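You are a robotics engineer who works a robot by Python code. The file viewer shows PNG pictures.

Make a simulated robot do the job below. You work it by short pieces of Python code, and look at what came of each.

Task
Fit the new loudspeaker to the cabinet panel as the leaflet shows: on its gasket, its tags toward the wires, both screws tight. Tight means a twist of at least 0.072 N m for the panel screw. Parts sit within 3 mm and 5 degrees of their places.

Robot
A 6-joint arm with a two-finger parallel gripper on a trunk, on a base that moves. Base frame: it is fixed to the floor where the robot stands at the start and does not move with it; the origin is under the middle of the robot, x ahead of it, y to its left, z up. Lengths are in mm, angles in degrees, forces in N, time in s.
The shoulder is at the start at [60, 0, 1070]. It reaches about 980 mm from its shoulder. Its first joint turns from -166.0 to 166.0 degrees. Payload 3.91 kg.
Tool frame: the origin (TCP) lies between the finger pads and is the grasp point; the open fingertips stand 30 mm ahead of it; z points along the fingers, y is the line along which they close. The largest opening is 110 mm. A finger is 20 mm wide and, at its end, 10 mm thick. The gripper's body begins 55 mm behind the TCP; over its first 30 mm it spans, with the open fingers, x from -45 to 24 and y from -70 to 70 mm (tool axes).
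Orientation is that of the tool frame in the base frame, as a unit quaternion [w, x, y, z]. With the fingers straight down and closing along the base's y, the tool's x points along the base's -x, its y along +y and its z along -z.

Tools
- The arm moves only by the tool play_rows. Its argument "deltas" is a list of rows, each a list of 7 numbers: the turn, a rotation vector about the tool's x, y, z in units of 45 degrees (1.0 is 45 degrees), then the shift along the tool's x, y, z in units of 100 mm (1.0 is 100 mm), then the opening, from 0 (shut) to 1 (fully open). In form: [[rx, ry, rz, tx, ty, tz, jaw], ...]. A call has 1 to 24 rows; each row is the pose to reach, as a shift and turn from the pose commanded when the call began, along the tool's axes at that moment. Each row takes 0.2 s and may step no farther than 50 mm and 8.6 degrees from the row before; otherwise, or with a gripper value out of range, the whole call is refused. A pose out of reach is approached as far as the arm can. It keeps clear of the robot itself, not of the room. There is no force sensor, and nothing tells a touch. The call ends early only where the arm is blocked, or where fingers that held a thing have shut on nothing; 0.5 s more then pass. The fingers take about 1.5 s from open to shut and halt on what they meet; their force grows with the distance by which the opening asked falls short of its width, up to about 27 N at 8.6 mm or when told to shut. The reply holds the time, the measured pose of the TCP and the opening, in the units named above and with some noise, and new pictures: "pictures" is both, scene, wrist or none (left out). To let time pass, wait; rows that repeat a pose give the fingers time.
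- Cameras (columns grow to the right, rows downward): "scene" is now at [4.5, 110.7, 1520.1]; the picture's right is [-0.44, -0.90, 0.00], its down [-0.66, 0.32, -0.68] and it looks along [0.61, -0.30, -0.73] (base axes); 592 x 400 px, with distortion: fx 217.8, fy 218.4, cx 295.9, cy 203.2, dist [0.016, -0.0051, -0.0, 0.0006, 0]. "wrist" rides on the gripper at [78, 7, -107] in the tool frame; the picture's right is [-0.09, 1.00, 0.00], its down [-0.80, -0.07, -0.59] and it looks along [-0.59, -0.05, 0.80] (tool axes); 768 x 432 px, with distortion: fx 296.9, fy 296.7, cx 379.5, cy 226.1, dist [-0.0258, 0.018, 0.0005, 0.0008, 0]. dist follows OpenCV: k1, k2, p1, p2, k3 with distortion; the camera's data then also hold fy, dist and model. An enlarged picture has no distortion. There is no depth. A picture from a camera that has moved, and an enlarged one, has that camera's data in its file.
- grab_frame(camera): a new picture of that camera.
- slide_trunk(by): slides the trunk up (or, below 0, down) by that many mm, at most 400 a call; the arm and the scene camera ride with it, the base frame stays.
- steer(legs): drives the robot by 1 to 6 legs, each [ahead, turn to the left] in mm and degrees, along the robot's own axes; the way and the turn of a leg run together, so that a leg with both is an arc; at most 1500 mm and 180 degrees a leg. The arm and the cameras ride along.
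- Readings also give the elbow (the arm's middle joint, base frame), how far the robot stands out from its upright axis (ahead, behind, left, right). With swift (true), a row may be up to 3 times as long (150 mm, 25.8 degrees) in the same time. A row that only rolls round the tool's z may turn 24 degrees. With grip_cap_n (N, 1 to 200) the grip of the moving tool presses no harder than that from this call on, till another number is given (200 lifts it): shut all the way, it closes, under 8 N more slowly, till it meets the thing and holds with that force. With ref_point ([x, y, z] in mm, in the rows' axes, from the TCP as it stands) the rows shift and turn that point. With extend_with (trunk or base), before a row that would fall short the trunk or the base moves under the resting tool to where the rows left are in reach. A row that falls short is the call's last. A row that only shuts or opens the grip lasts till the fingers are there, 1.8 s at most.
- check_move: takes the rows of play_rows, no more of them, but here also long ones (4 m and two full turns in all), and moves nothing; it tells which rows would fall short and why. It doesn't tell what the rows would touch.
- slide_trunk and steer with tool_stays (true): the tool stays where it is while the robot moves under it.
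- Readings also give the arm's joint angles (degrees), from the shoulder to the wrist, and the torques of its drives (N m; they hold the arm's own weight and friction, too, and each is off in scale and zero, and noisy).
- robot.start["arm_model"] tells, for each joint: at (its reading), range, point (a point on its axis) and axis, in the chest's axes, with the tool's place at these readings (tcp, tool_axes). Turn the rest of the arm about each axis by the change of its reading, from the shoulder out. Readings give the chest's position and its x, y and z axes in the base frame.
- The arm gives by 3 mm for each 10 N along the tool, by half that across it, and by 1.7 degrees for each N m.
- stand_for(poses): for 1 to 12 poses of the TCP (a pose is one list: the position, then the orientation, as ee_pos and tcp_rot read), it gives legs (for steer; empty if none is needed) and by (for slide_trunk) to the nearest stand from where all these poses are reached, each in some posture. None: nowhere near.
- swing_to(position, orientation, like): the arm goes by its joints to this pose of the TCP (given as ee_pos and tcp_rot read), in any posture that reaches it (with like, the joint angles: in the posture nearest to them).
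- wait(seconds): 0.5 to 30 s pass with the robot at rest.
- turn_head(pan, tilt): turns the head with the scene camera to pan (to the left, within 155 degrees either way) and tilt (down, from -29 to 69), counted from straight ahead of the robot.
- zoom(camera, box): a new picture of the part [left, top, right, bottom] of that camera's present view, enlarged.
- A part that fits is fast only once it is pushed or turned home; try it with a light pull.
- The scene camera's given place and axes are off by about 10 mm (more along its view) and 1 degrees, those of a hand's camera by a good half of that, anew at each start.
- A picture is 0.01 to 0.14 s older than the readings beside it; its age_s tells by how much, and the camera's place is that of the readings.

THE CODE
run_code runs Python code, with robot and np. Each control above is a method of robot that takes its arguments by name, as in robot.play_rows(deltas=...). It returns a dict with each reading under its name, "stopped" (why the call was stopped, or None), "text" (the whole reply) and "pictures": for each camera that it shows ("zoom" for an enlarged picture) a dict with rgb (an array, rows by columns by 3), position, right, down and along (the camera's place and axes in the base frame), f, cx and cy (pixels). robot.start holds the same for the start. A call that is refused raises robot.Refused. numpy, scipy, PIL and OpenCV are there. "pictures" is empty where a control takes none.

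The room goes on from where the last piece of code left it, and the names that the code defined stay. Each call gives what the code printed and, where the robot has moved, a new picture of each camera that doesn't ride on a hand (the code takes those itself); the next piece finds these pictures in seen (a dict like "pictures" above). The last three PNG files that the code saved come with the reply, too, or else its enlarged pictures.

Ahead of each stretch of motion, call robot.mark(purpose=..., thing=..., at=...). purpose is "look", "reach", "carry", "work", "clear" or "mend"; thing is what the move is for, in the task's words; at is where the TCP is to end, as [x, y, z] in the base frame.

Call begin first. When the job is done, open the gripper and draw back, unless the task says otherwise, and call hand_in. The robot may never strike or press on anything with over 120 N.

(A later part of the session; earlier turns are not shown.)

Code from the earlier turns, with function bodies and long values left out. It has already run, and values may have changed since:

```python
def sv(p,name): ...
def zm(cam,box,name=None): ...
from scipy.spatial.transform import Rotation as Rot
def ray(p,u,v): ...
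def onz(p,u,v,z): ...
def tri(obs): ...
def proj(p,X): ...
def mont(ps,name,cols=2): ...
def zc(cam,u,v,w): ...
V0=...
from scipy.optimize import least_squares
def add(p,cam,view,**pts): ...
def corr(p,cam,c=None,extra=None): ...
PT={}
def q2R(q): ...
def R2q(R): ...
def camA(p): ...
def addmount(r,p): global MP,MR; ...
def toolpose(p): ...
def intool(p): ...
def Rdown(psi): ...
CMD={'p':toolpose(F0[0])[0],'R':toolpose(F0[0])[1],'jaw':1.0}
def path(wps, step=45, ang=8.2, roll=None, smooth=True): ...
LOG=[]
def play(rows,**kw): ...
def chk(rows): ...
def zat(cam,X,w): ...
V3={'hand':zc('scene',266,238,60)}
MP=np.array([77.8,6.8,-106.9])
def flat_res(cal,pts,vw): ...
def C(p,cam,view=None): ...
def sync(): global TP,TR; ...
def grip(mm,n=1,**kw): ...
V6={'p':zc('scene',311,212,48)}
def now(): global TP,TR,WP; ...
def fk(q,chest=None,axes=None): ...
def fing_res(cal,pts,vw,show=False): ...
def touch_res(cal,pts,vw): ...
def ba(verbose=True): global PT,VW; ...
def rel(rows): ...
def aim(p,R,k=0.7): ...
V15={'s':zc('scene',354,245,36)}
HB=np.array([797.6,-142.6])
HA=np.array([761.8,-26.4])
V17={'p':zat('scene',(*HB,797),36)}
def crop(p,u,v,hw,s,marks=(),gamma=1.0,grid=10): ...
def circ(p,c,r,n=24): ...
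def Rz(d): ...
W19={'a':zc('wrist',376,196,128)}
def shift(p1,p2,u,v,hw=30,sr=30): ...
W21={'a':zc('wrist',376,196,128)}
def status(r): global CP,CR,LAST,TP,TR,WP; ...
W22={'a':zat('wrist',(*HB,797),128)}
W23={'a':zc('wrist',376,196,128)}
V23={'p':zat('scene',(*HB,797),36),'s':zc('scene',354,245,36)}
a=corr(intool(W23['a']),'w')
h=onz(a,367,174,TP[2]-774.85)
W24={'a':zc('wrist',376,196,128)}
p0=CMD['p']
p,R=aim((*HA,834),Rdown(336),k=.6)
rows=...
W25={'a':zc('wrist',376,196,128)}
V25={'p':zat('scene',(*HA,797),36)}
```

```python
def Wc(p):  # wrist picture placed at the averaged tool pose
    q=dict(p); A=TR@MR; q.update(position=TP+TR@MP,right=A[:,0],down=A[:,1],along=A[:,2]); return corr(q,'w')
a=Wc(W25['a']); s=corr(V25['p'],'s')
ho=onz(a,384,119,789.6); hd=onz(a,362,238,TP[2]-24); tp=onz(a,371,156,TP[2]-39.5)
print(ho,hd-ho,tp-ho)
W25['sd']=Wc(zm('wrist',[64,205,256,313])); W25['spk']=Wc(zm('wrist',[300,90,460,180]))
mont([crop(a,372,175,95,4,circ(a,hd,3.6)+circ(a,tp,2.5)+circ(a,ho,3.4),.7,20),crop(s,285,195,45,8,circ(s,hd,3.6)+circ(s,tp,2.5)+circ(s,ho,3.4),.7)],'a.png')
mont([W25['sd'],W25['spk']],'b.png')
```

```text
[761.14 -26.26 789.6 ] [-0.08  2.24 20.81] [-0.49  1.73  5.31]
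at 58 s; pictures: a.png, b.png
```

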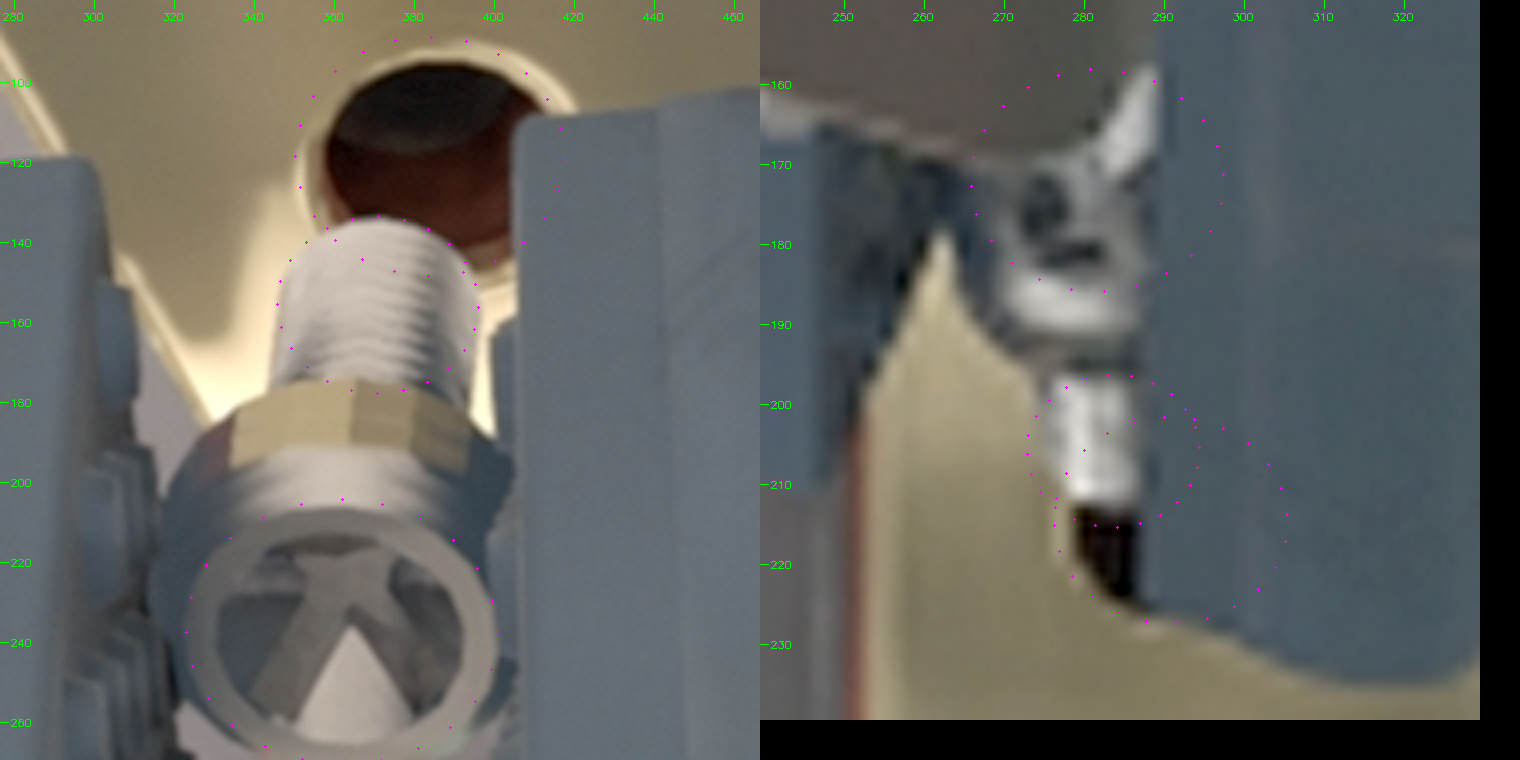

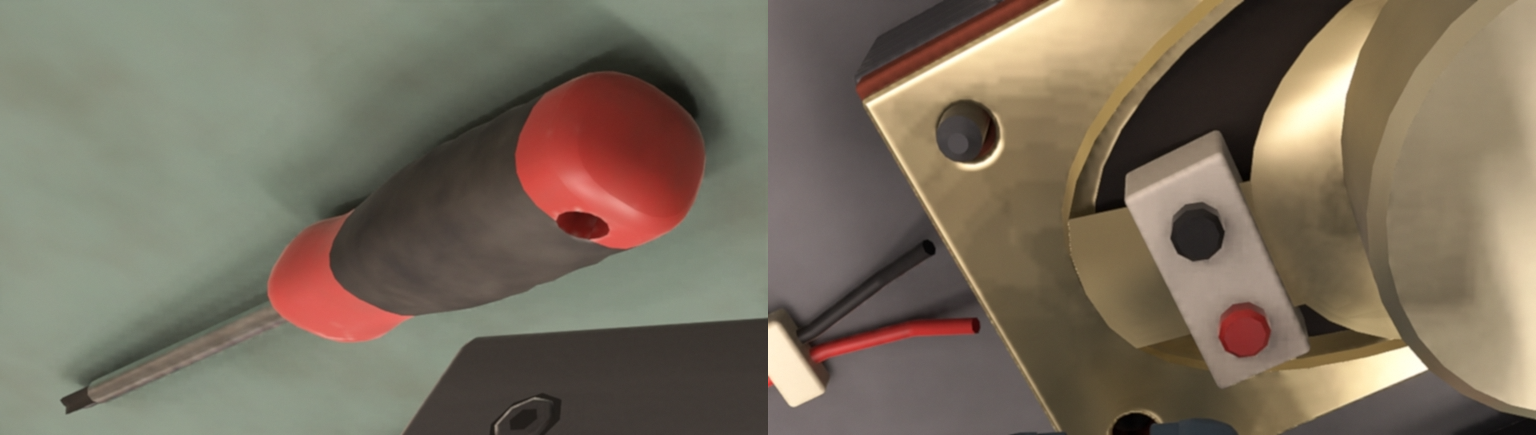

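```python
p0=CMD['p']+[0.5,-1.6,0]
play([(p0+[0,0,-dz],CMD['R'],0) for dz in (2,4)])
W26={'a':Wc(zc('wrist',376,196,128))}; V26={'p':corr(zat('scene',(*HA,797),36),'s')}
print(shift(W25['a'],W26['a'],380,100,hw=18))
mont([crop(W26['a'],372,175,95,4,[],.7,20),crop(V26['p'],285,195,45,8,[],.7)],'a.png')
```

```text
t 58.5 stop None TP [763.13 -27.15 830.83] ee [0.47 0.35 0.97] cam [-0.07  0.43 -0.79] err [ 0.84  0.69 -0.22] rot err [ 0.2  -0.04 -0.14] grip 8.0
   q [-57.3, 38.6, 0.0, 117.5, 0.4, 23.7, -134.2] tau [1.3, -13.03, 0.45, -6.54, -0.16, -0.12, 0.16] chest [283.1, -167.8, 1069.9]
[  5.6  -19.75   0.69]
at 59 s; pictures: scene, a.png
```

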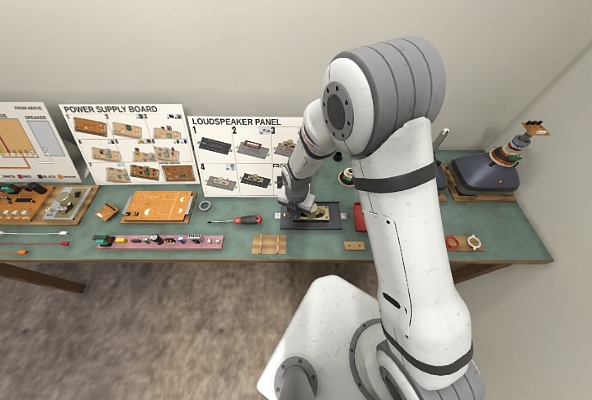

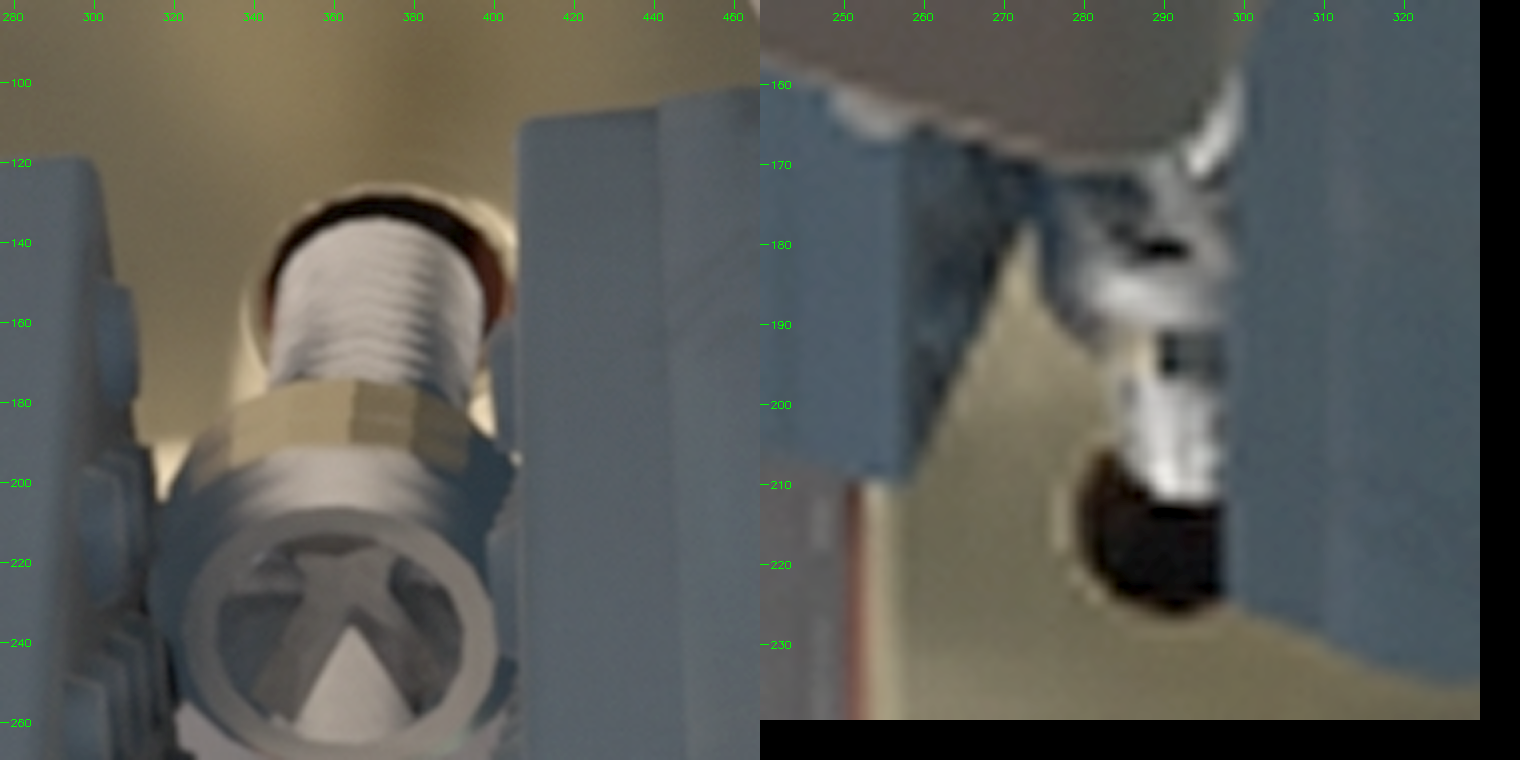

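```python
print(tri([(W26['a'],371,156),(V26['p'],294.5,203)])[0]-tri([(W26['a'],372,155),(V26['p'],291,215)])[0],CMD['p'])
p0=np.array([761.45,-26.7,CMD['p'][2]])
play([(p0+[0,0,-dz],CMD['R'],0) for dz in (1,2.5,4,5.5)])
W27={'a':Wc(zc('wrist',376,196,128))}; V27={'p':corr(zat('scene',(*HA,797),36),'s')}
mont([crop(W27['a'],372,175,95,4,[],.7,20),crop(V27['p'],285,195,45,8,[],.7)],'a.png')
```

```text
[ 1.46 -0.82  3.14] [762.28 -27.84 831.05]
t 59.7 stop None TP [761.25 -25.82 825.05] ee [ 0.55  0.82 -0.15] cam [-0.15  0.3   0.6 ] err [-0.2   0.88 -0.5 ] rot err [ 0.19 -0.01 -0.11] grip 8.0
   q [-57.5, 39.3, 0.0, 117.6, 0.4, 23.0, -134.0] tau [1.55, -13.39, 0.7, -6.37, 0.03, 0.02, 0.12] chest [283.1, -167.8, 1069.9]
at 60 s; pictures: scene, a.png
```

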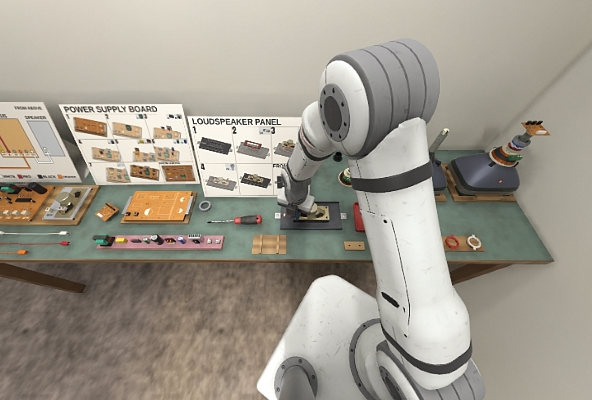

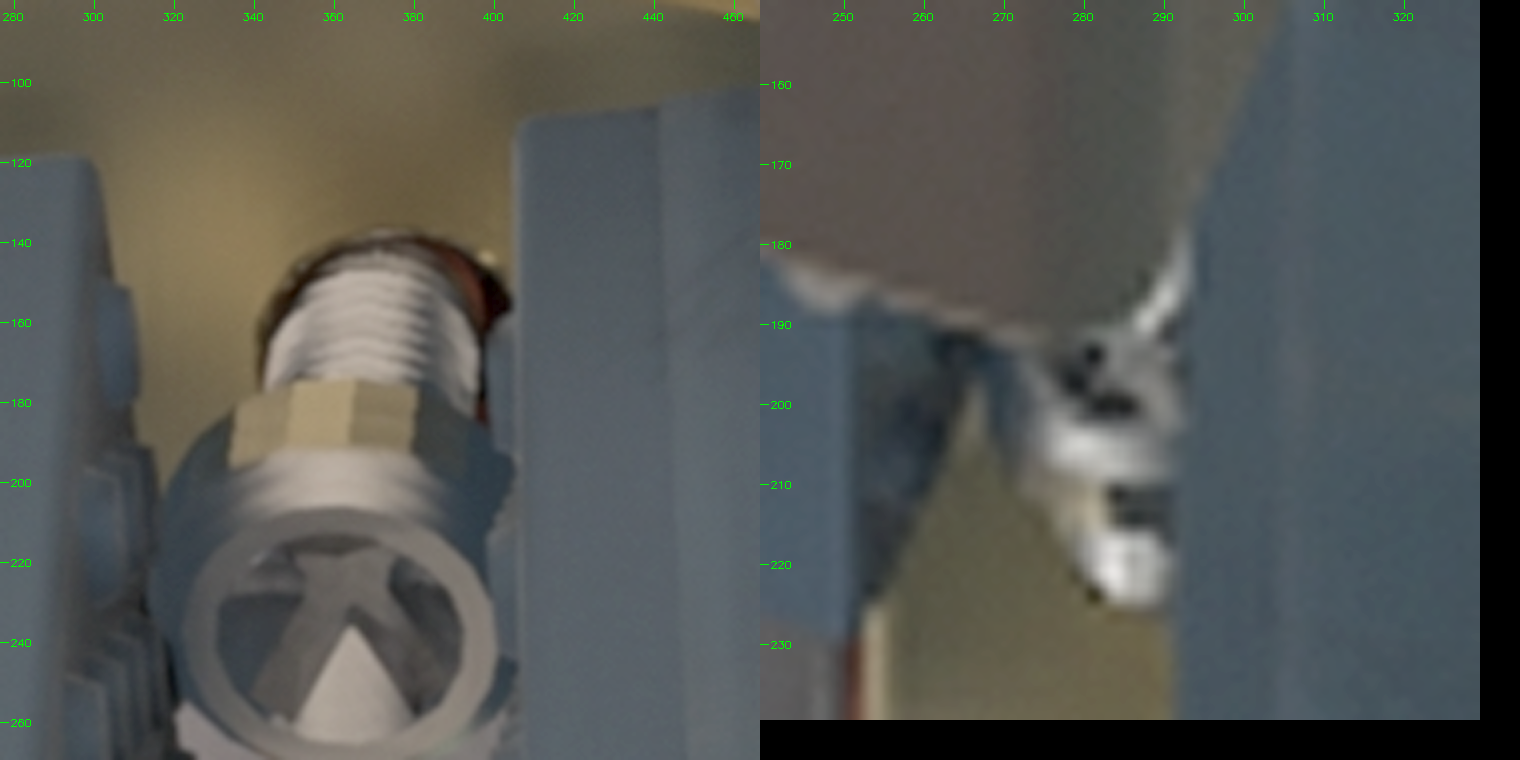

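```python
p0=CMD['p']+[0.25,-0.15,0]
play([(p0+[0,0,-dz],CMD['R'],0) for dz in (1.5,3,4.4)])
W28={'a':Wc(zc('wrist',376,196,128))}; V28={'p':corr(zat('scene',(*HA,797),36),'s')}
mont([W28['a'],V28['p']],'a.png')
```

```text
t 60.4 stop None TP [761.98 -27.14 822.17] ee [-0.38  0.54  0.23] cam [0.5  0.4  0.12] err [ 0.28 -0.29  1.02] rot err [ 0.23 -0.01 -0.13] grip 8.1
   q [-57.3, 39.7, 0.0, 117.5, 0.5, 22.6, -134.3] tau [1.56, -12.52, 0.25, -5.74, -0.07, -0.22, 0.11] chest [282.9, -167.8, 1069.9]
at 60 s; pictures: scene, a.png
```

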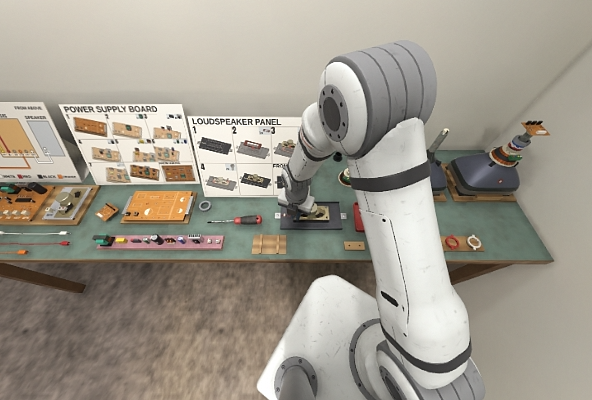

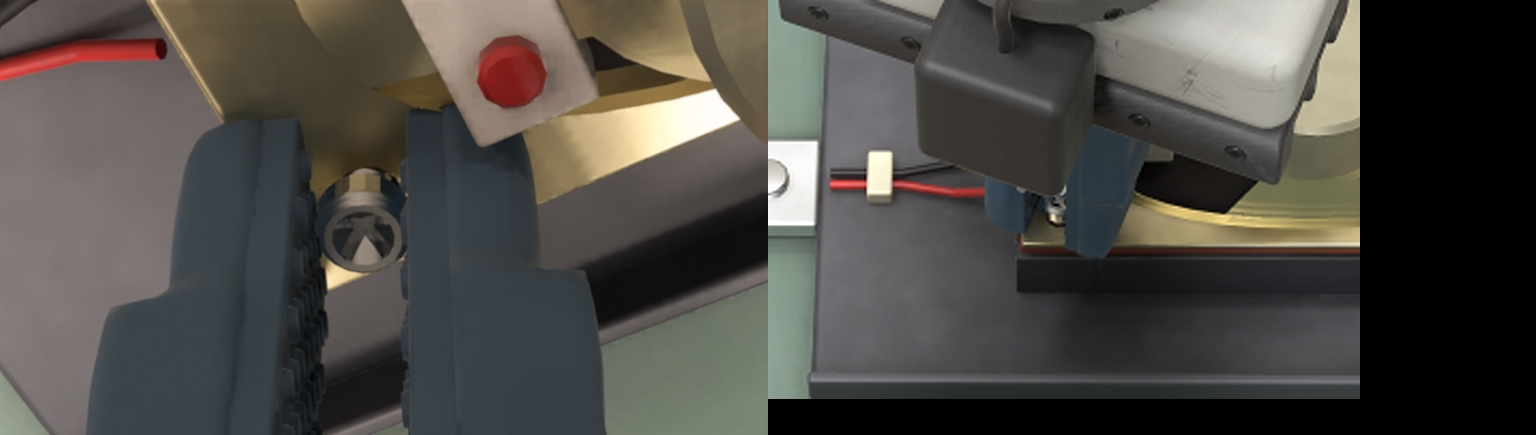

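```python
robot.mark(purpose='work',thing='panel screw',at=[761.8,-26.5,822])
p0=CMD['p']
play([(p0+[0,0,-0.8*min(d/24,1)],Rz(-d)@CMD['R'],0) for d in (8,16,24,32,40,45)])
W29={'a':Wc(zc('wrist',376,196,128))}
play([(CMD['p']+[0,0,dz],CMD['R'],0) for dz in (2,3.6)])
W30={'a':Wc(zc('wrist',376,196,128))}
mont([W29['a'],W30['a']],'a.png')
```

```text
t 62.0 stop None TP [761.68 -26.67 821.99] ee [-0.28  0.07  0.21] cam [0.21 1.19 0.36] err [-0.02  0.18  1.63] rot err [-0.04 -0.13  0.02] grip 8.0
   q [-57.5, 39.8, 0.0, 117.4, -0.4, 22.7, -88.4] tau [-0.12, -12.1, 0.61, -7.0, 0.08, -0.25, 0.05] chest [282.8, -168.1, 1069.9]
t 62.5 stop None TP [761.65 -26.6  822.05] ee [-0.25  0.    0.25] cam [0.23 1.1  0.3 ] err [-0.05  0.25 -1.9 ] rot err [ 0.01 -0.1   0.06] grip 8.0
   q [-57.5, 39.7, 0.0, 117.5, -0.4, 22.7, -88.5] tau [1.83, -15.5, 0.73, -6.9, -0.04, 0.04, 0.14] chest [283.3, -167.6, 1069.8]
at 63 s; pictures: scene, a.png
```

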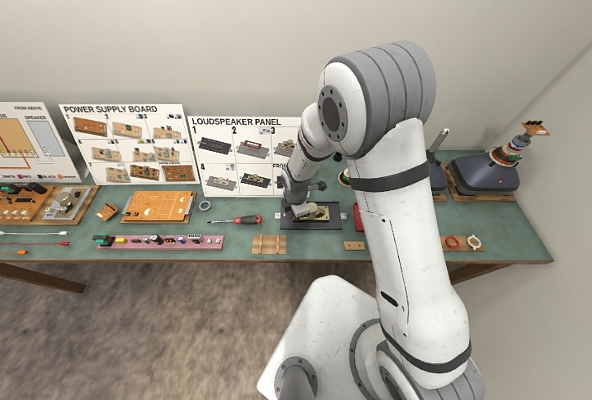

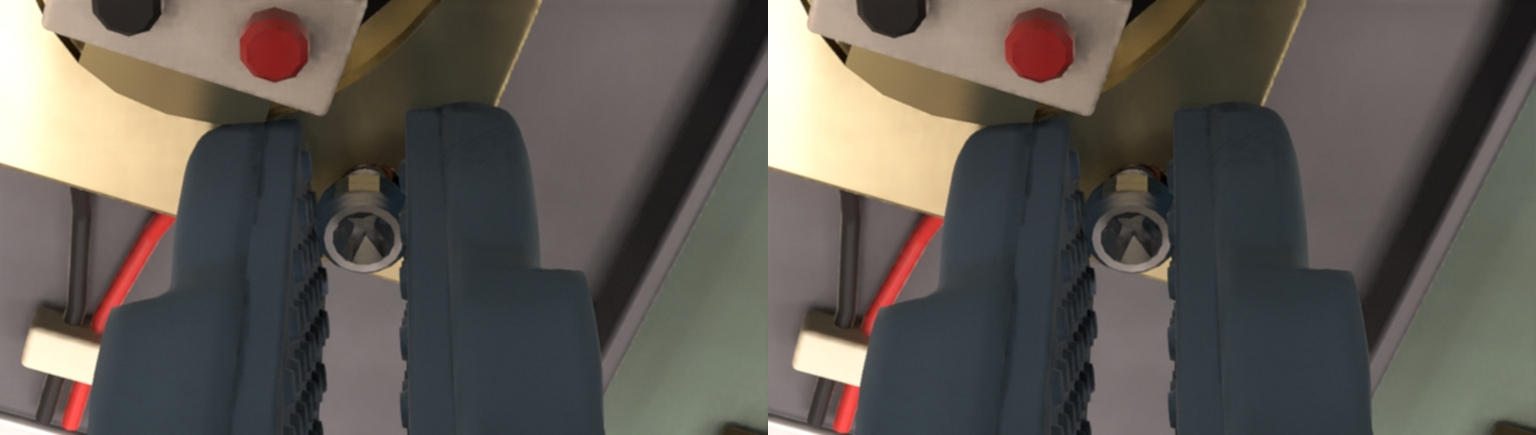

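```python
def scene_in_tool(p,logi):
    t,R=toolpose(LOG[logi][1]); q=corr(p,'s'); q=dict(q)
    q.update(position=R.T@(q['position']-t),right=R.T@q['right'],down=R.T@q['down'],along=R.T@q['along']); return q
for i,(r_,p) in enumerate(LOG): print(i,r_['t'],end='; ')
ix={r_['t']:i for i,(r_,p) in enumerate(LOG)}
A=scene_in_tool(V17['p'],ix[45.3]);B=scene_in_tool(V3['hand'],ix[11.2]);Cc=scene_in_tool(V6['p'],ix[17.9]);D=scene_in_tool(V15['s'],ix[41.7])
print('\nbox corner',tri([(A,389,153),(B,122,124),(Cc,147,97),(D,245,232)]))
V31={'sd':corr(zc('scene',234,221,64),'s'),'h':corr(zc('scene',248,220,36),'s'),'t':corr(zc('scene',217,222,36),'s')}
W31={'full':WP}
mont([V31['sd'],V31['h'],V31['t'],WP],'a.png')
```

```text
0 9.2; 1 11.2; 2 12.7; 3 13.8; 4 16.3; 5 17.9; 6 18.4; 7 20.3; 8 25.7; 9 28.1; 10 33.2; 11 34.9; 12 36.4; 13 36.8; 14 38.3; 15 40.3; 16 41.7; 17 42.8; 18 45.3; 19 46.9; 20 48.5; 21 48.9; 22 49.6; 23 51.1; 24 53.2; 25 54.6; 26 57.7; 27 58.5; 28 59.7; 29 60.4; 30 62.0; 31 62.5; 
box corner (array([-44.31,  16.31, -62.65]), [0.54, 1.02, 0.19, 0.99])
at 63 s; pictures: a.png
```

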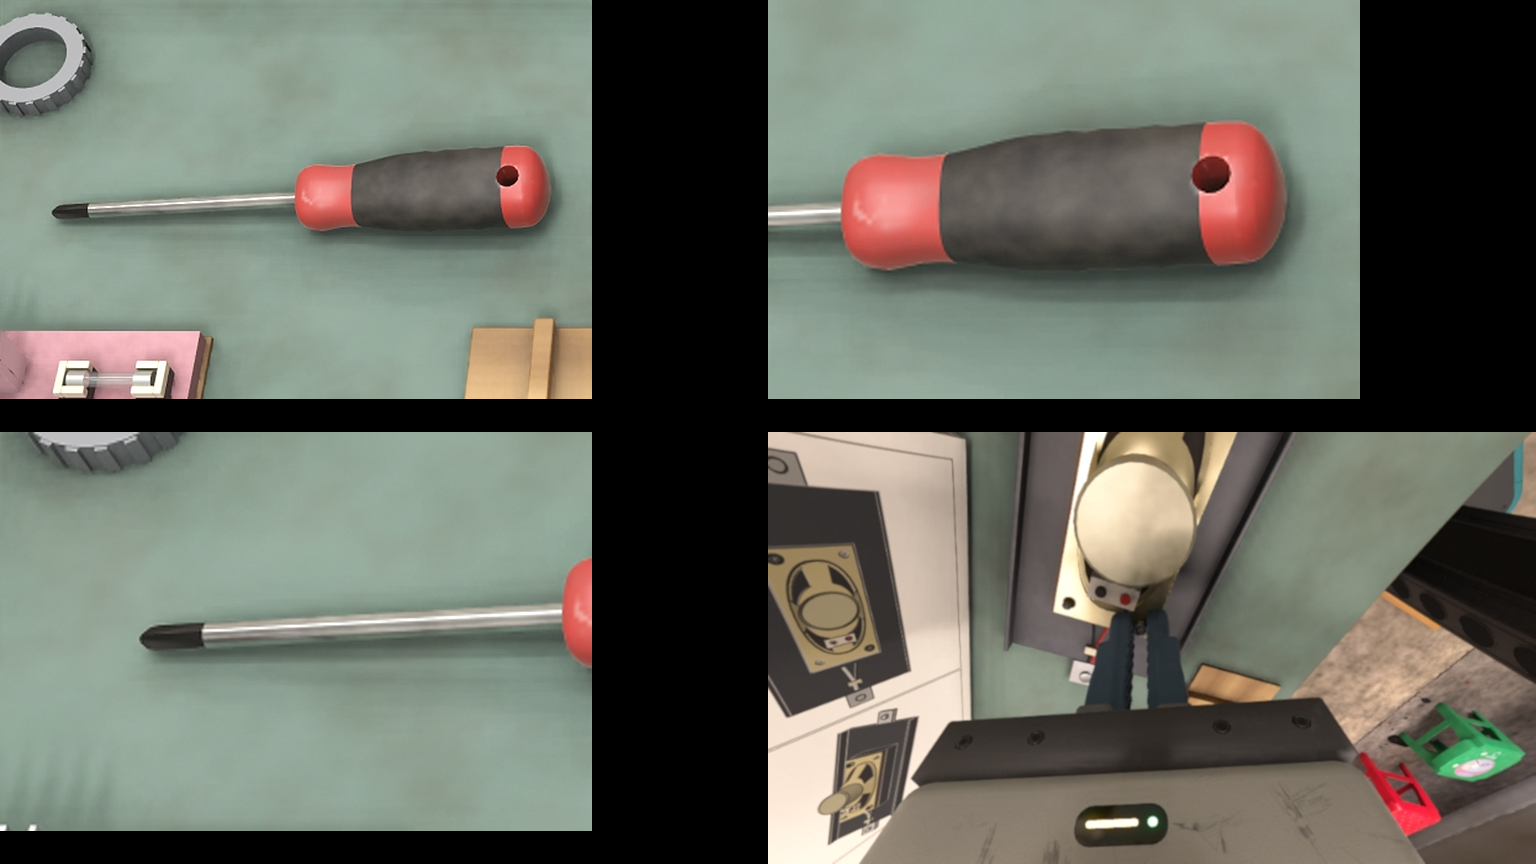

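```python
s0d=C(V0['sd'],'s','s0')
tip,e=tri([(V31['t'],140,208),(s0d,39,302),(W25['sd'],65,405)]); print(tip,e)
print('hang',tri([(V31['h'],442.5,174),(s0d,506,121),(W25['sd'],582,225)]))
print('black',tri([(V31['t'],203,204),(s0d,80,289),(W25['sd'],91,393)]))
for z in (777,):
    for u,v1,v2 in [(470,121,264),(436,123,264),(370,127,267),(310,131,268),(250,135,268),(178,154,261),(115,154,269)]:
        a=onz(V31['h'],u,(v1+v2)/2,z); o,d=ray(V31['h'],u,v1); print(a,2*np.linalg.norm(np.cross(a-o,d)))
print('end',onz(V31['h'],518,193,777.5),'neck',onz(V31['h'],73,213,772))
def Rtilt(psi,th):  # fingers point toward azimuth psi, th below the horizontal, camera side up
    c,s=np.cos(np.radians(psi)),np.sin(np.radians(psi)); ct,st=np.cos(np.radians(th)),np.sin(np.radians(th))
    z=np.array([c*ct,s*ct,-st]); x=np.array([c*st,s*st,ct]); return np.array([x,np.cross(z,x),z]).T
def ik(p,R,q0,chest=None):
    idx=[0,1,3,4,5,6]
    def f(x):
        q=np.zeros(7);q[idx]=x; a,b=fk(q,chest); return np.concatenate([a-p,200*Rot.from_matrix(b@R.T).as_rotvec(),1e-3*(x-np.array(q0)[idx])])
    s=least_squares(f,np.array(q0)[idx]); q=np.zeros(7);q[idx]=s.x; return q
def iks(rows,chest=None,every=2):
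    q=LAST['joint angles']
    for i,(p,R,j) in enumerate(rows):
        q=ik(p,R,q,chest)
        if i%every==0 or i==len(rows)-1: print(i,p,q.round(0))
rows=path([(CMD['p']+[0,0,40],None,None),((765,20,900),Rdown(200),None),((765,60,870),Rtilt(110,70),None),((762,75,820),Rtilt(88,42),None),((762,95,790),Rtilt(88,42),None)])
iks(rows)
```

```text
[770.64 304.55 765.2 ] [0.74, 0.47, 0.34]
hang (array([763.59, 114.  , 791.59]), [0.16, 0.18, 0.05])
black (array([770.33, 289.3 , 766.74]), [0.9, 0.74, 1.37])
[766.14 109.9  777.  ] 33.57107367848865
[766.28 117.86 777.  ] 33.09205386468993
[766.14 133.27 777.  ] 32.83023340567855
[766.19 147.28 777.  ] 32.10622062192964
[766.37 161.28 777.  ] 31.151610465259015
[765.64 177.99 777.  ] 25.023838679068085
[765.33 192.6  777.  ] 26.872395477862966
end [765.17  98.57 777.5 ] neck [768.08 203.77 772.  ]
0 [761.7  -26.85 845.65] [-57.  37.   0. 118.  -0.  26. -89.]
2 [762.15 -20.43 868.9 ] [-58.  34.   0. 117.  -0.  29. -76.]
4 [762.73 -12.29 875.16] [-59.  34.   0. 116.  -0.  30. -59.]
6 [763.3   -4.15 881.42] [-60.  33.   0. 116.  -0.  31. -42.]
8 [763.87   3.99 887.68] [-61.  33.   0. 115.  -0.  32. -26.]
10 [764.45  12.13 893.94] [-62.  33.   0. 114.  -0.  33.  -9.]
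12 [765.    20.22 899.83] [-62.  32.   0. 113.   0.  35.   8.]
14 [765.    27.12 894.66] [-62.  34.   0. 111.   6.  37.  18.]
16 [765.    34.02 889.49] [-61.  35.   0. 110.  11.  38.  28.]
18 [765.    40.92 884.31] [-60.  36.   0. 110.  17.  39.  38.]
20 [765.    47.81 879.14] [-59.  37.   0. 110.  24.  38.  47.]
22 [765.    54.71 873.97] [-59.  38.   0. 110.  31.  37.  56.]
24 [764.69  61.56 864.8 ] [-58.  39.   0. 112.  43.  34.  57.]
26 [763.35  68.25 842.51] [-54.  42.   0. 116.  72.  36.  35.]
28 [762.01  74.94 820.21] [-52.  48.   0. 119.  96.  45.  18.]
30 [762.  95. 790.] [-54.  53.   0. 116. 101.  45.  15.]
at 63 s; pictures: none, as the robot has not moved
```

```python
robot.mark(purpose='clear',thing='panel screw',at=[762,-26,846])
p0=CMD['p']+[0,0,-1]
play([(p0,CMD['R'],0),(p0,CMD['R'],15/110),(p0+[0,0,6],CMD['R'],15/110),(p0+[0,0,23],CMD['R'],15/110)])
W32={'a':Wc(zat('wrist',(*HA,797),128))}
GP=np.array([766.1,112.0,776.2]); SPSI=88.65; RG=Rtilt(SPSI,42); TG=GP-20.4*RG[:,2]; print(TG)
robot.mark(purpose='reach',thing='screwdriver',at=list(map(float,TG.round())))
pre=TG-28*RG[:,2]+[0,0,12]
from scipy.interpolate import CubicSpline
cs=CubicSpline([0,.3,.65,1],[CMD['p'],(760,15,872),(763,55,862),pre])
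rows=[]
for t in np.arange(1,28)/27:
    rows.append((cs(t),Rtilt(291+(SPSI-291)*t,90-48*t**2),(15+37*min(1,t*1.5))/110))
print(max(np.degrees(Rot.from_matrix(rows[i][1].T@rows[i+1][1]).magnitude()) for i in range(26)))
iks(rows,every=3); chk(rows)
```

```text
t 63.9 stop None TP [762.67 -26.58 845.92] ee [0.93 0.58 0.18] cam [0.08 0.39 0.24] err [ 0.97  0.27 -0.04] rot err [ 0.05 -0.17  0.04] grip 15.0
   q [-57.5, 36.7, 0.0, 117.7, -0.2, 25.5, -88.6] tau [1.35, -12.42, 0.69, -6.61, -0.14, 0.08, 0.15] chest [282.8, -167.9, 1069.9]
[765.74  96.84 789.85]
8.266040020322498
0 [761.13 -21.54 851.19] [-58.  36.   0. 117.  -0.  27. -80.]
3 [760.09  -5.75 863.37] [-60.  35.   0. 116.  -2.  29. -54.]
6 [759.9    9.57 870.54] [-62.  36.   0. 113.  -3.  34. -29.]
9 [760.35  24.09 873.12] [-63.  37.   0. 109.  -1.  40.  -7.]
12 [761.25  37.5  871.52] [-63.  40.   0. 105.   4.  46.  12.]
15 [762.39  49.47 866.13] [-62.  43.   0. 101.  13.  51.  26.]
18 [763.55  59.71 857.37] [-59.  45.   0. 101.  25.  51.  36.]
21 [764.55  67.88 845.64] [-55.  46.   0. 105.  43.  48.  40.]
24 [765.16  73.66 831.34] [-53.  47.   0. 112.  70.  44.  31.]
26 [765.25  76.04 820.59] [-52.  48.   0. 118.  95.  45.  19.]
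every row is in reach
at 64 s; pictures: scene, 261_zoom.png
```

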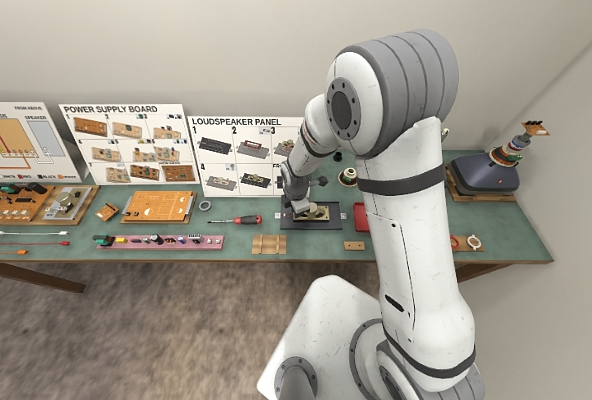

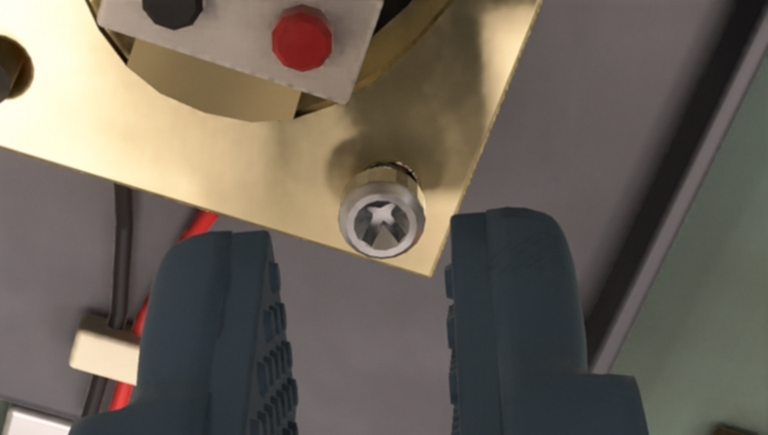

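```python
play(rows[:24])
W33={'full':WP,'h':Wc(zat('wrist',GP+[0,20,0],192))}
print(proj(W33['h'],PT['hang']))
mont([WP,W33['h']],'b.png')
play(rows[24:]+[(pre+(TG-pre)*t,RG,48/110) for t in (.3,.6,.85,1)])
W34={'full':WP,'h':Wc(zc('wrist',376,170,256))}
V34={'h':corr(zc('scene',262,218,120),'s'),'g':corr(zc('scene',252,220,40),'s')}
mont(list(W34.values())+list(V34.values()),'a.png')
```

```text
t 69.2 stop None TP [765.63  71.18 836.  ] ee [0.07 1.12 0.2 ] cam [ 0.34 -0.22 -0.09] err [ 0.62 -0.84 -0.36] rot err [-0.06 -0.29  0.08] grip 52.1
   q [-53.3, 46.2, 0.0, 109.4, 60.0, 45.0, 35.3] tau [1.29, -15.01, 0.66, -6.48, 0.12, 0.68, 0.09] chest [283.0, -167.8, 1069.9]
[343.1 297.4]
t 71.0 stop None TP [766.68  97.41 789.42] ee [-0.08  1.09  0.28] cam [ 0.56 -0.49 -0.41] err [ 0.94  0.57 -0.43] rot err [0.12 0.05 0.28] grip 48.1
   q [-54.1, 52.9, 0.0, 115.2, 99.0, 45.1, 15.9] tau [1.36, -15.09, 0.55, -4.27, 0.16, 0.98, 0.07] chest [283.1, -167.8, 1069.9]
at 71 s; pictures: scene, b.png, a.png
```

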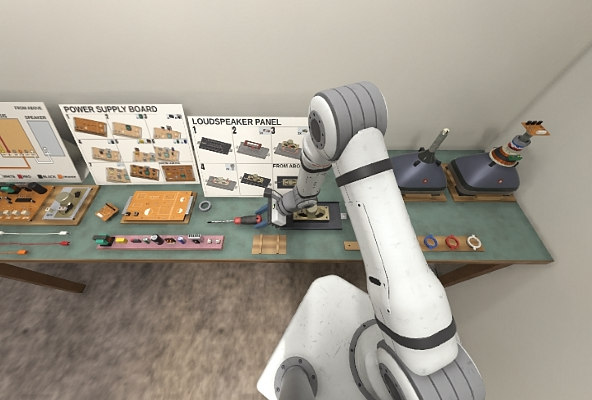

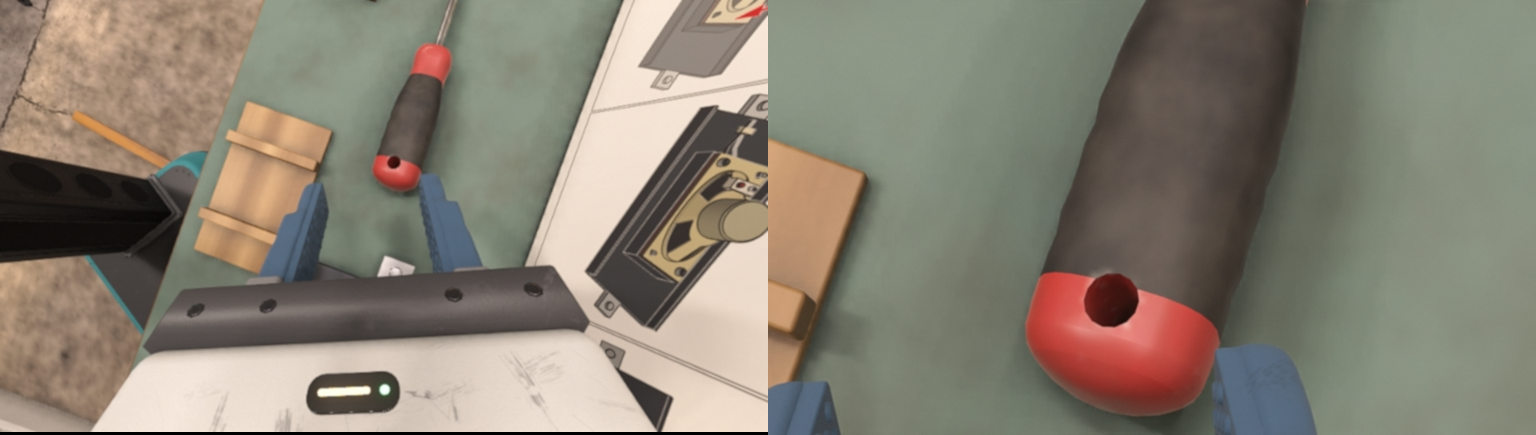

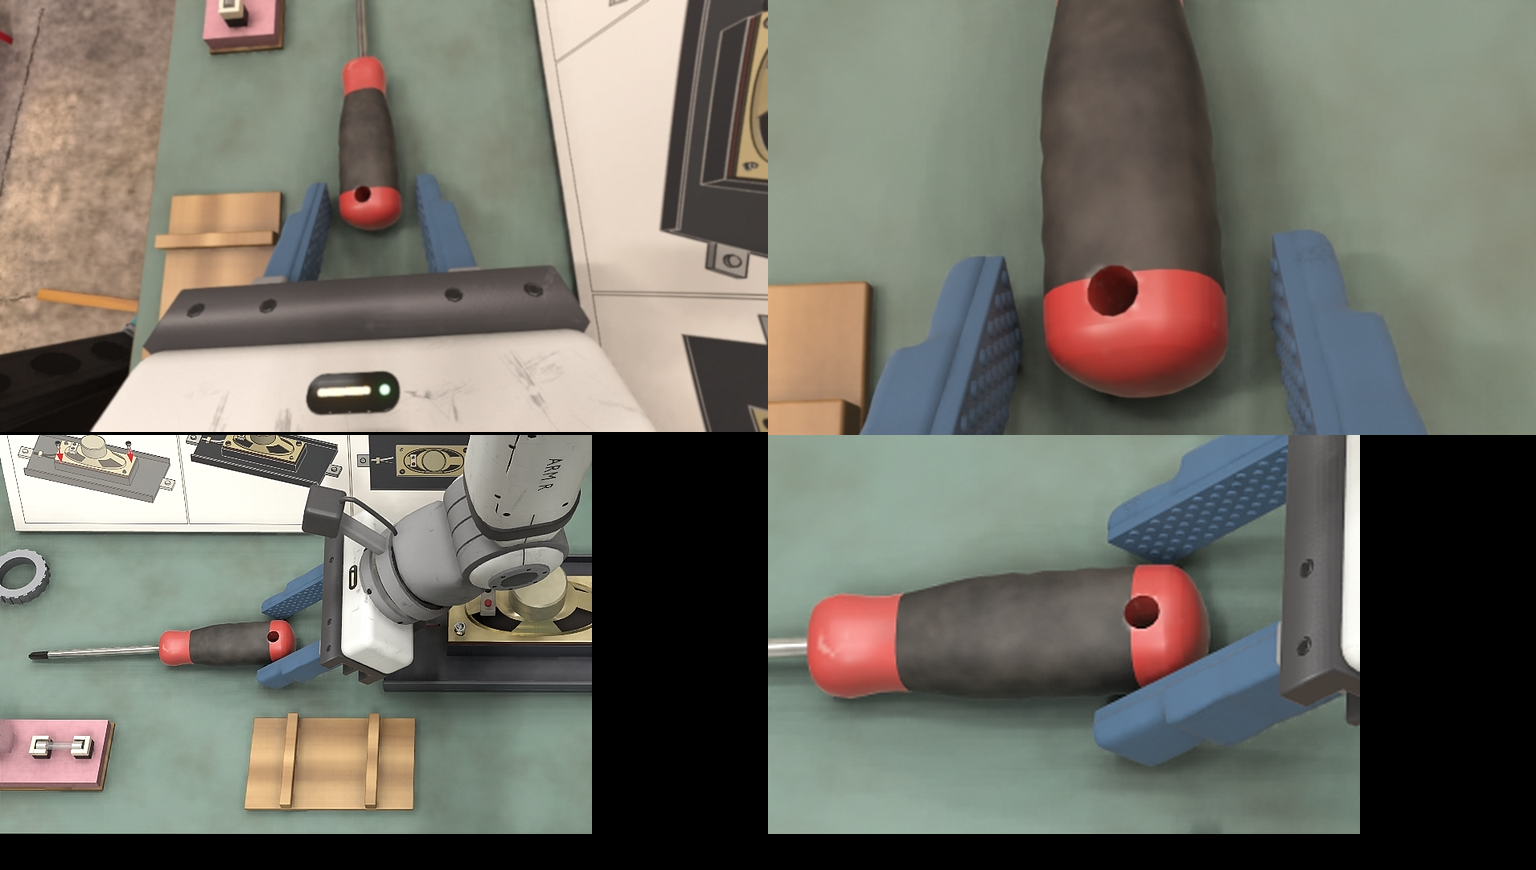

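```python
grip(0,grip_cap_n=2)
V35a=corr(zc('scene',236,219,80),'s')
TIP0=np.array([770.6,304.6,765.3]); L=np.linalg.norm(GP-TIP0); dh=np.array([np.cos(np.radians(SPSI)),np.sin(np.radians(SPSI)),0])
def arc(al,tipz):
    g=np.array([*TIP0[:2],tipz])-L*np.cos(np.radians(al))*dh+[0,0,L*np.sin(np.radians(al))]
    return g-20.4*RG[:,2]
print(L,arc(3.2,765.3),arc(42,761))
robot.mark(purpose='carry',thing='screwdriver',at=list(map(float,arc(42,761).round())))
play([(arc(al,tz),RG,0) for al,tz in((4.5,764),(6.5,763),(9,762.5))])
V35=corr(zc('scene',236,219,80),'s'); W35=Wc(zc('wrist',376,170,256))
mont([V35a,V35,WP,W35],'a.png')
```

```text
t 73.0 stop None TP [766.6   96.96 790.08] ee [-0.1   1.14  0.12] cam [ 0.32 -0.15 -0.36] err [0.86 0.11 0.23] rot err [ 0.21 -0.11  0.17] grip 32.2
   q [-54.0, 52.8, 0.0, 115.4, 99.4, 45.2, 15.5] tau [1.04, -14.54, 0.24, -4.36, -0.15, 0.75, 0.15] chest [283.0, -167.9, 1069.9]
192.9606695676609 [765.7   96.84 789.72] [766.86 146.09 903.77]
t 74.1 stop None TP [767.19  99.58 805.92] ee [-0.09  1.02  1.18] cam [ 0.87 -0.03 -0.8 ] err [ 1.44  0.66 -0.42] rot err [0.16 0.   0.16] grip 31.9
   q [-54.3, 50.7, 0.0, 116.0, 98.0, 44.9, 17.8] tau [2.05, -15.26, 0.3, -4.5, 0.13, 1.07, 0.08] chest [283.2, -167.8, 1069.9]
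at 74 s; pictures: scene, a.png
```

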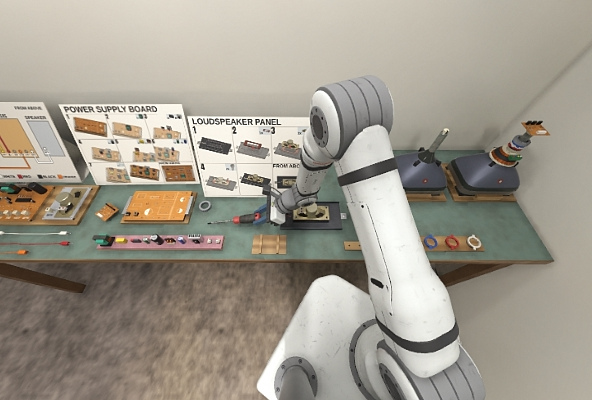

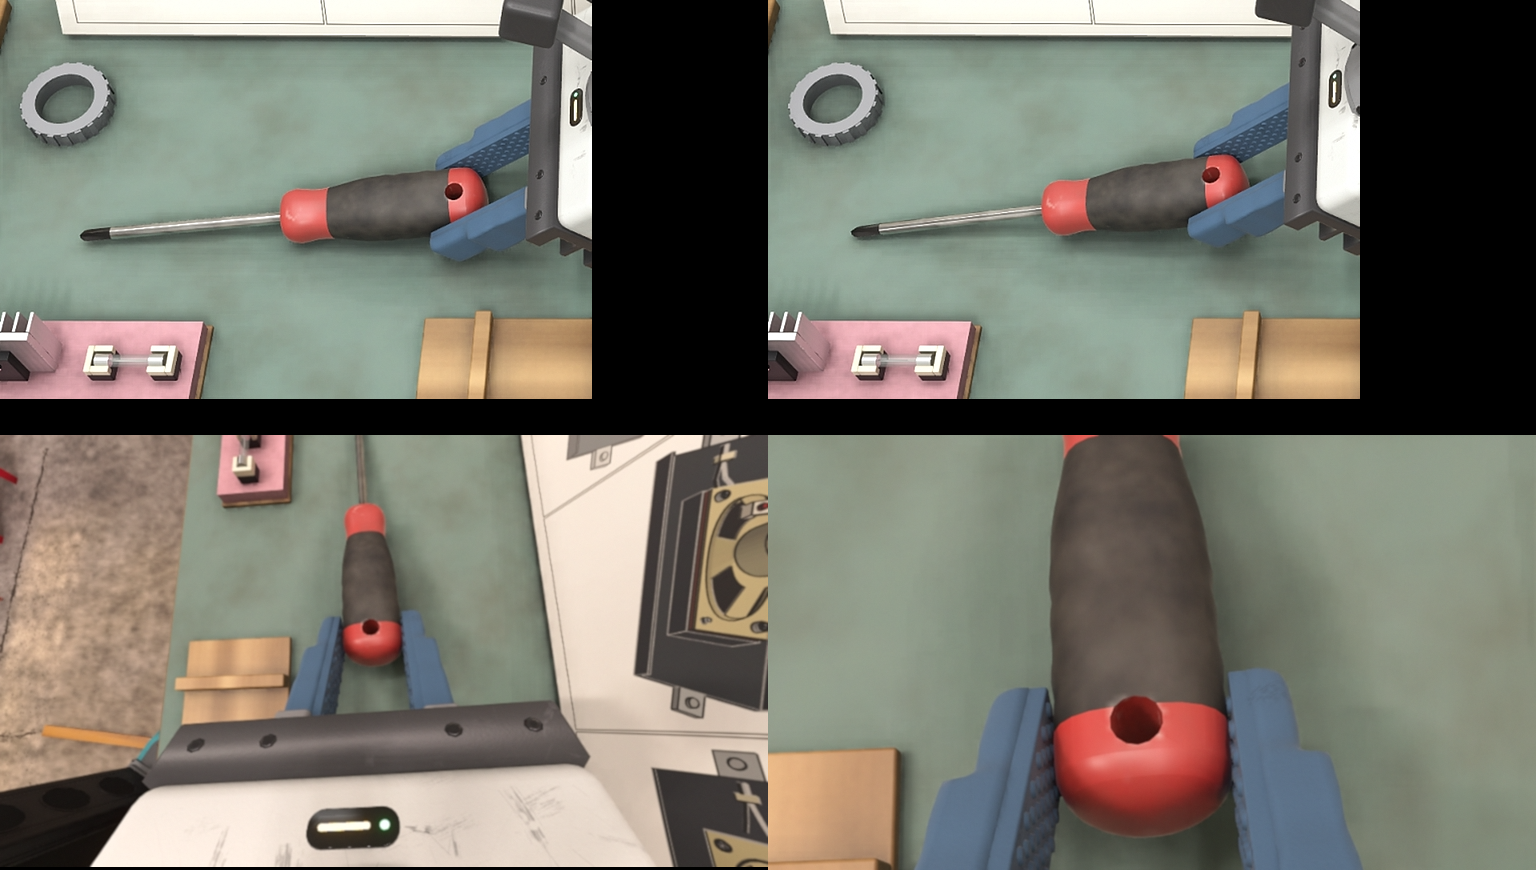

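```python
play([(arc(al,762),RG,0) for al in(11,14,17.5,21,24,26)])
V36=corr(zc('scene',232,212,80),'s'); W36=Wc(zc('wrist',376,170,256))
mont([V35,V36,WP,W36],'a.png')
```

```text
t 75.8 stop None TP [767.3  116.39 860.27] ee [-0.    0.81 -0.17] cam [-0.12  0.6  -0.35] err [1.15 0.33 0.03] rot err [0.15 0.   0.19] grip 31.9
   q [-56.2, 43.5, 0.0, 117.0, 93.6, 43.7, 26.5] tau [1.35, -14.08, 0.55, -6.53, 0.17, 0.95, 0.17] chest [283.1, -167.9, 1069.9]
at 76 s; pictures: scene, a.png
```

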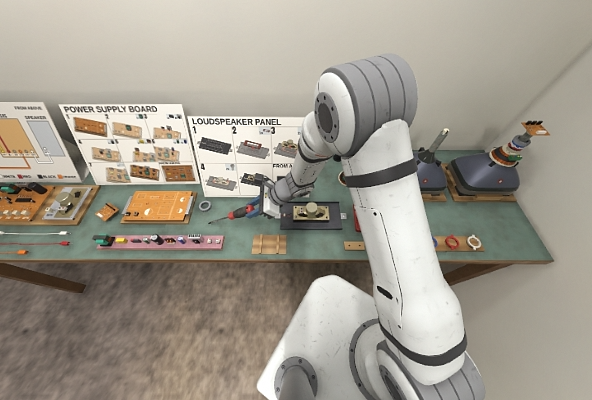

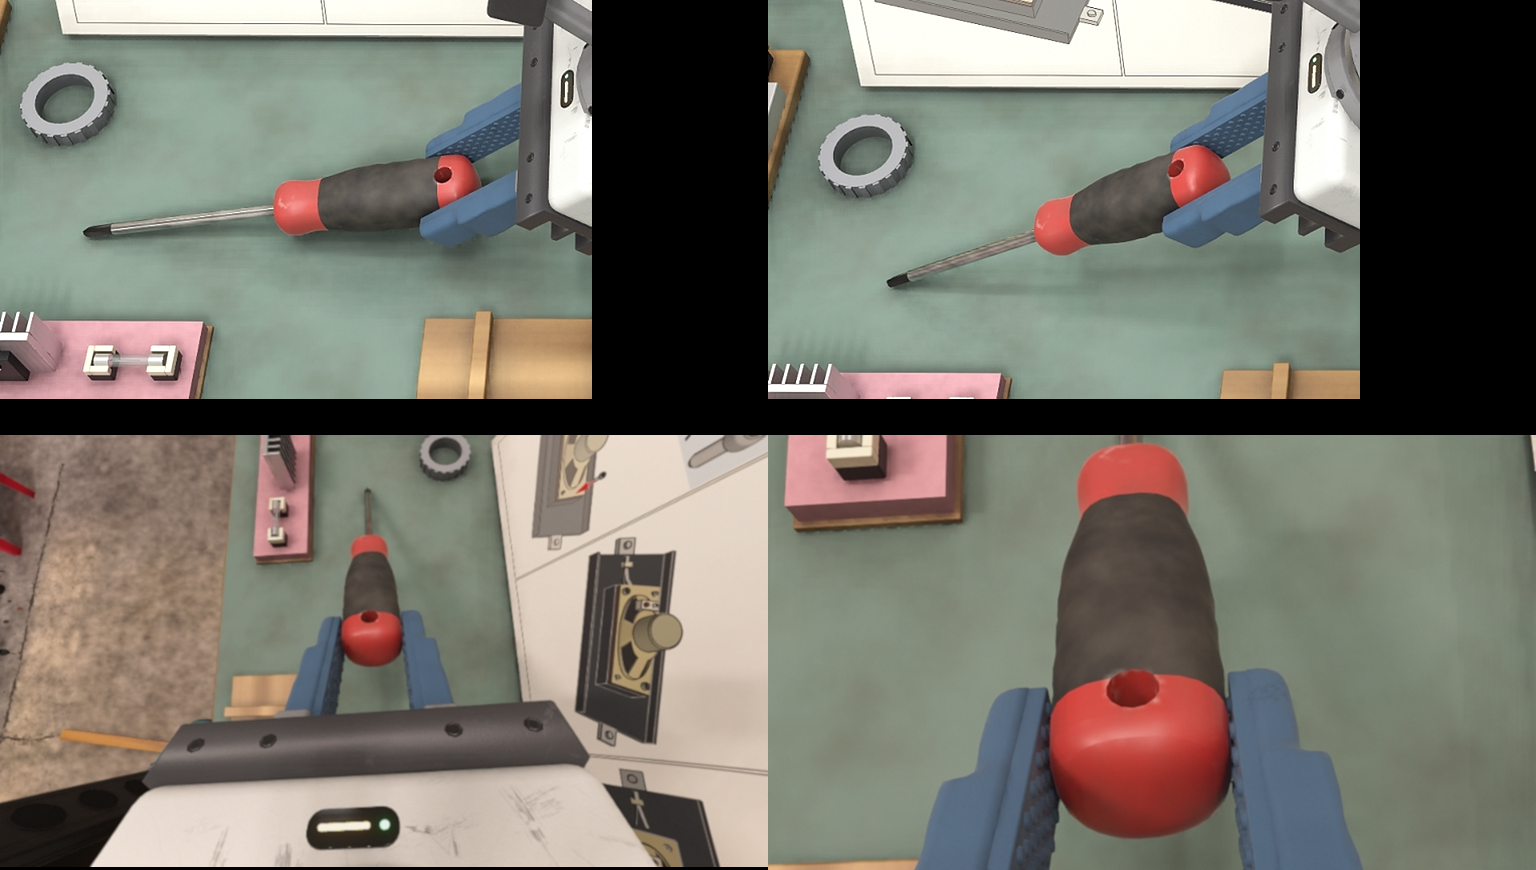

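```python
T36=Wc(zc('wrist',368,60,128))
def tl(X): return TR.T@(np.array(X)-TP)
hg,e=tri([(W36,365,253),(V36,408,168)]); tip,e2=tri([(Wc(WP),367,53),(V36,119,285)])
print(hg,e,tl(hg),tip,e2,tl(tip))
def axis_from(hg_t,tip_t):
    d=tip_t-hg_t; n=np.linalg.norm(d); a=np.arctan2(d[0],d[2])+np.arcsin(15.3/n)
    u=np.array([np.sin(a),0,np.cos(a)]); return np.degrees(a), hg_t-15.3*np.array([np.cos(a),0,-np.sin(a)]),n
print(axis_from(tl(hg),tl(tip)))
print('before',axis_from(RG.T@(np.array([763.6,114,791.6])-[766.6,96.96,790.08]),RG.T@(TIP0-[766.6,96.96,790.08])))
sv(T36,'a.png')
```

```text
[767.93 138.2  862.35] [0.1, 0.1] [16.11  0.18 14.86] [768.4  302.94 759.58] [0.48, 0.48] [ 49.46  -2.68 206.12]
(np.float64(14.41033953639142), array([ 1.29,  0.18, 18.67]), np.float64(194.16934140584826))
before (np.float64(38.70610967906962), array([ 0.54, -3.4 , 21.16]), np.float64(192.53324388271244))
at 76 s; pictures: a.png
```

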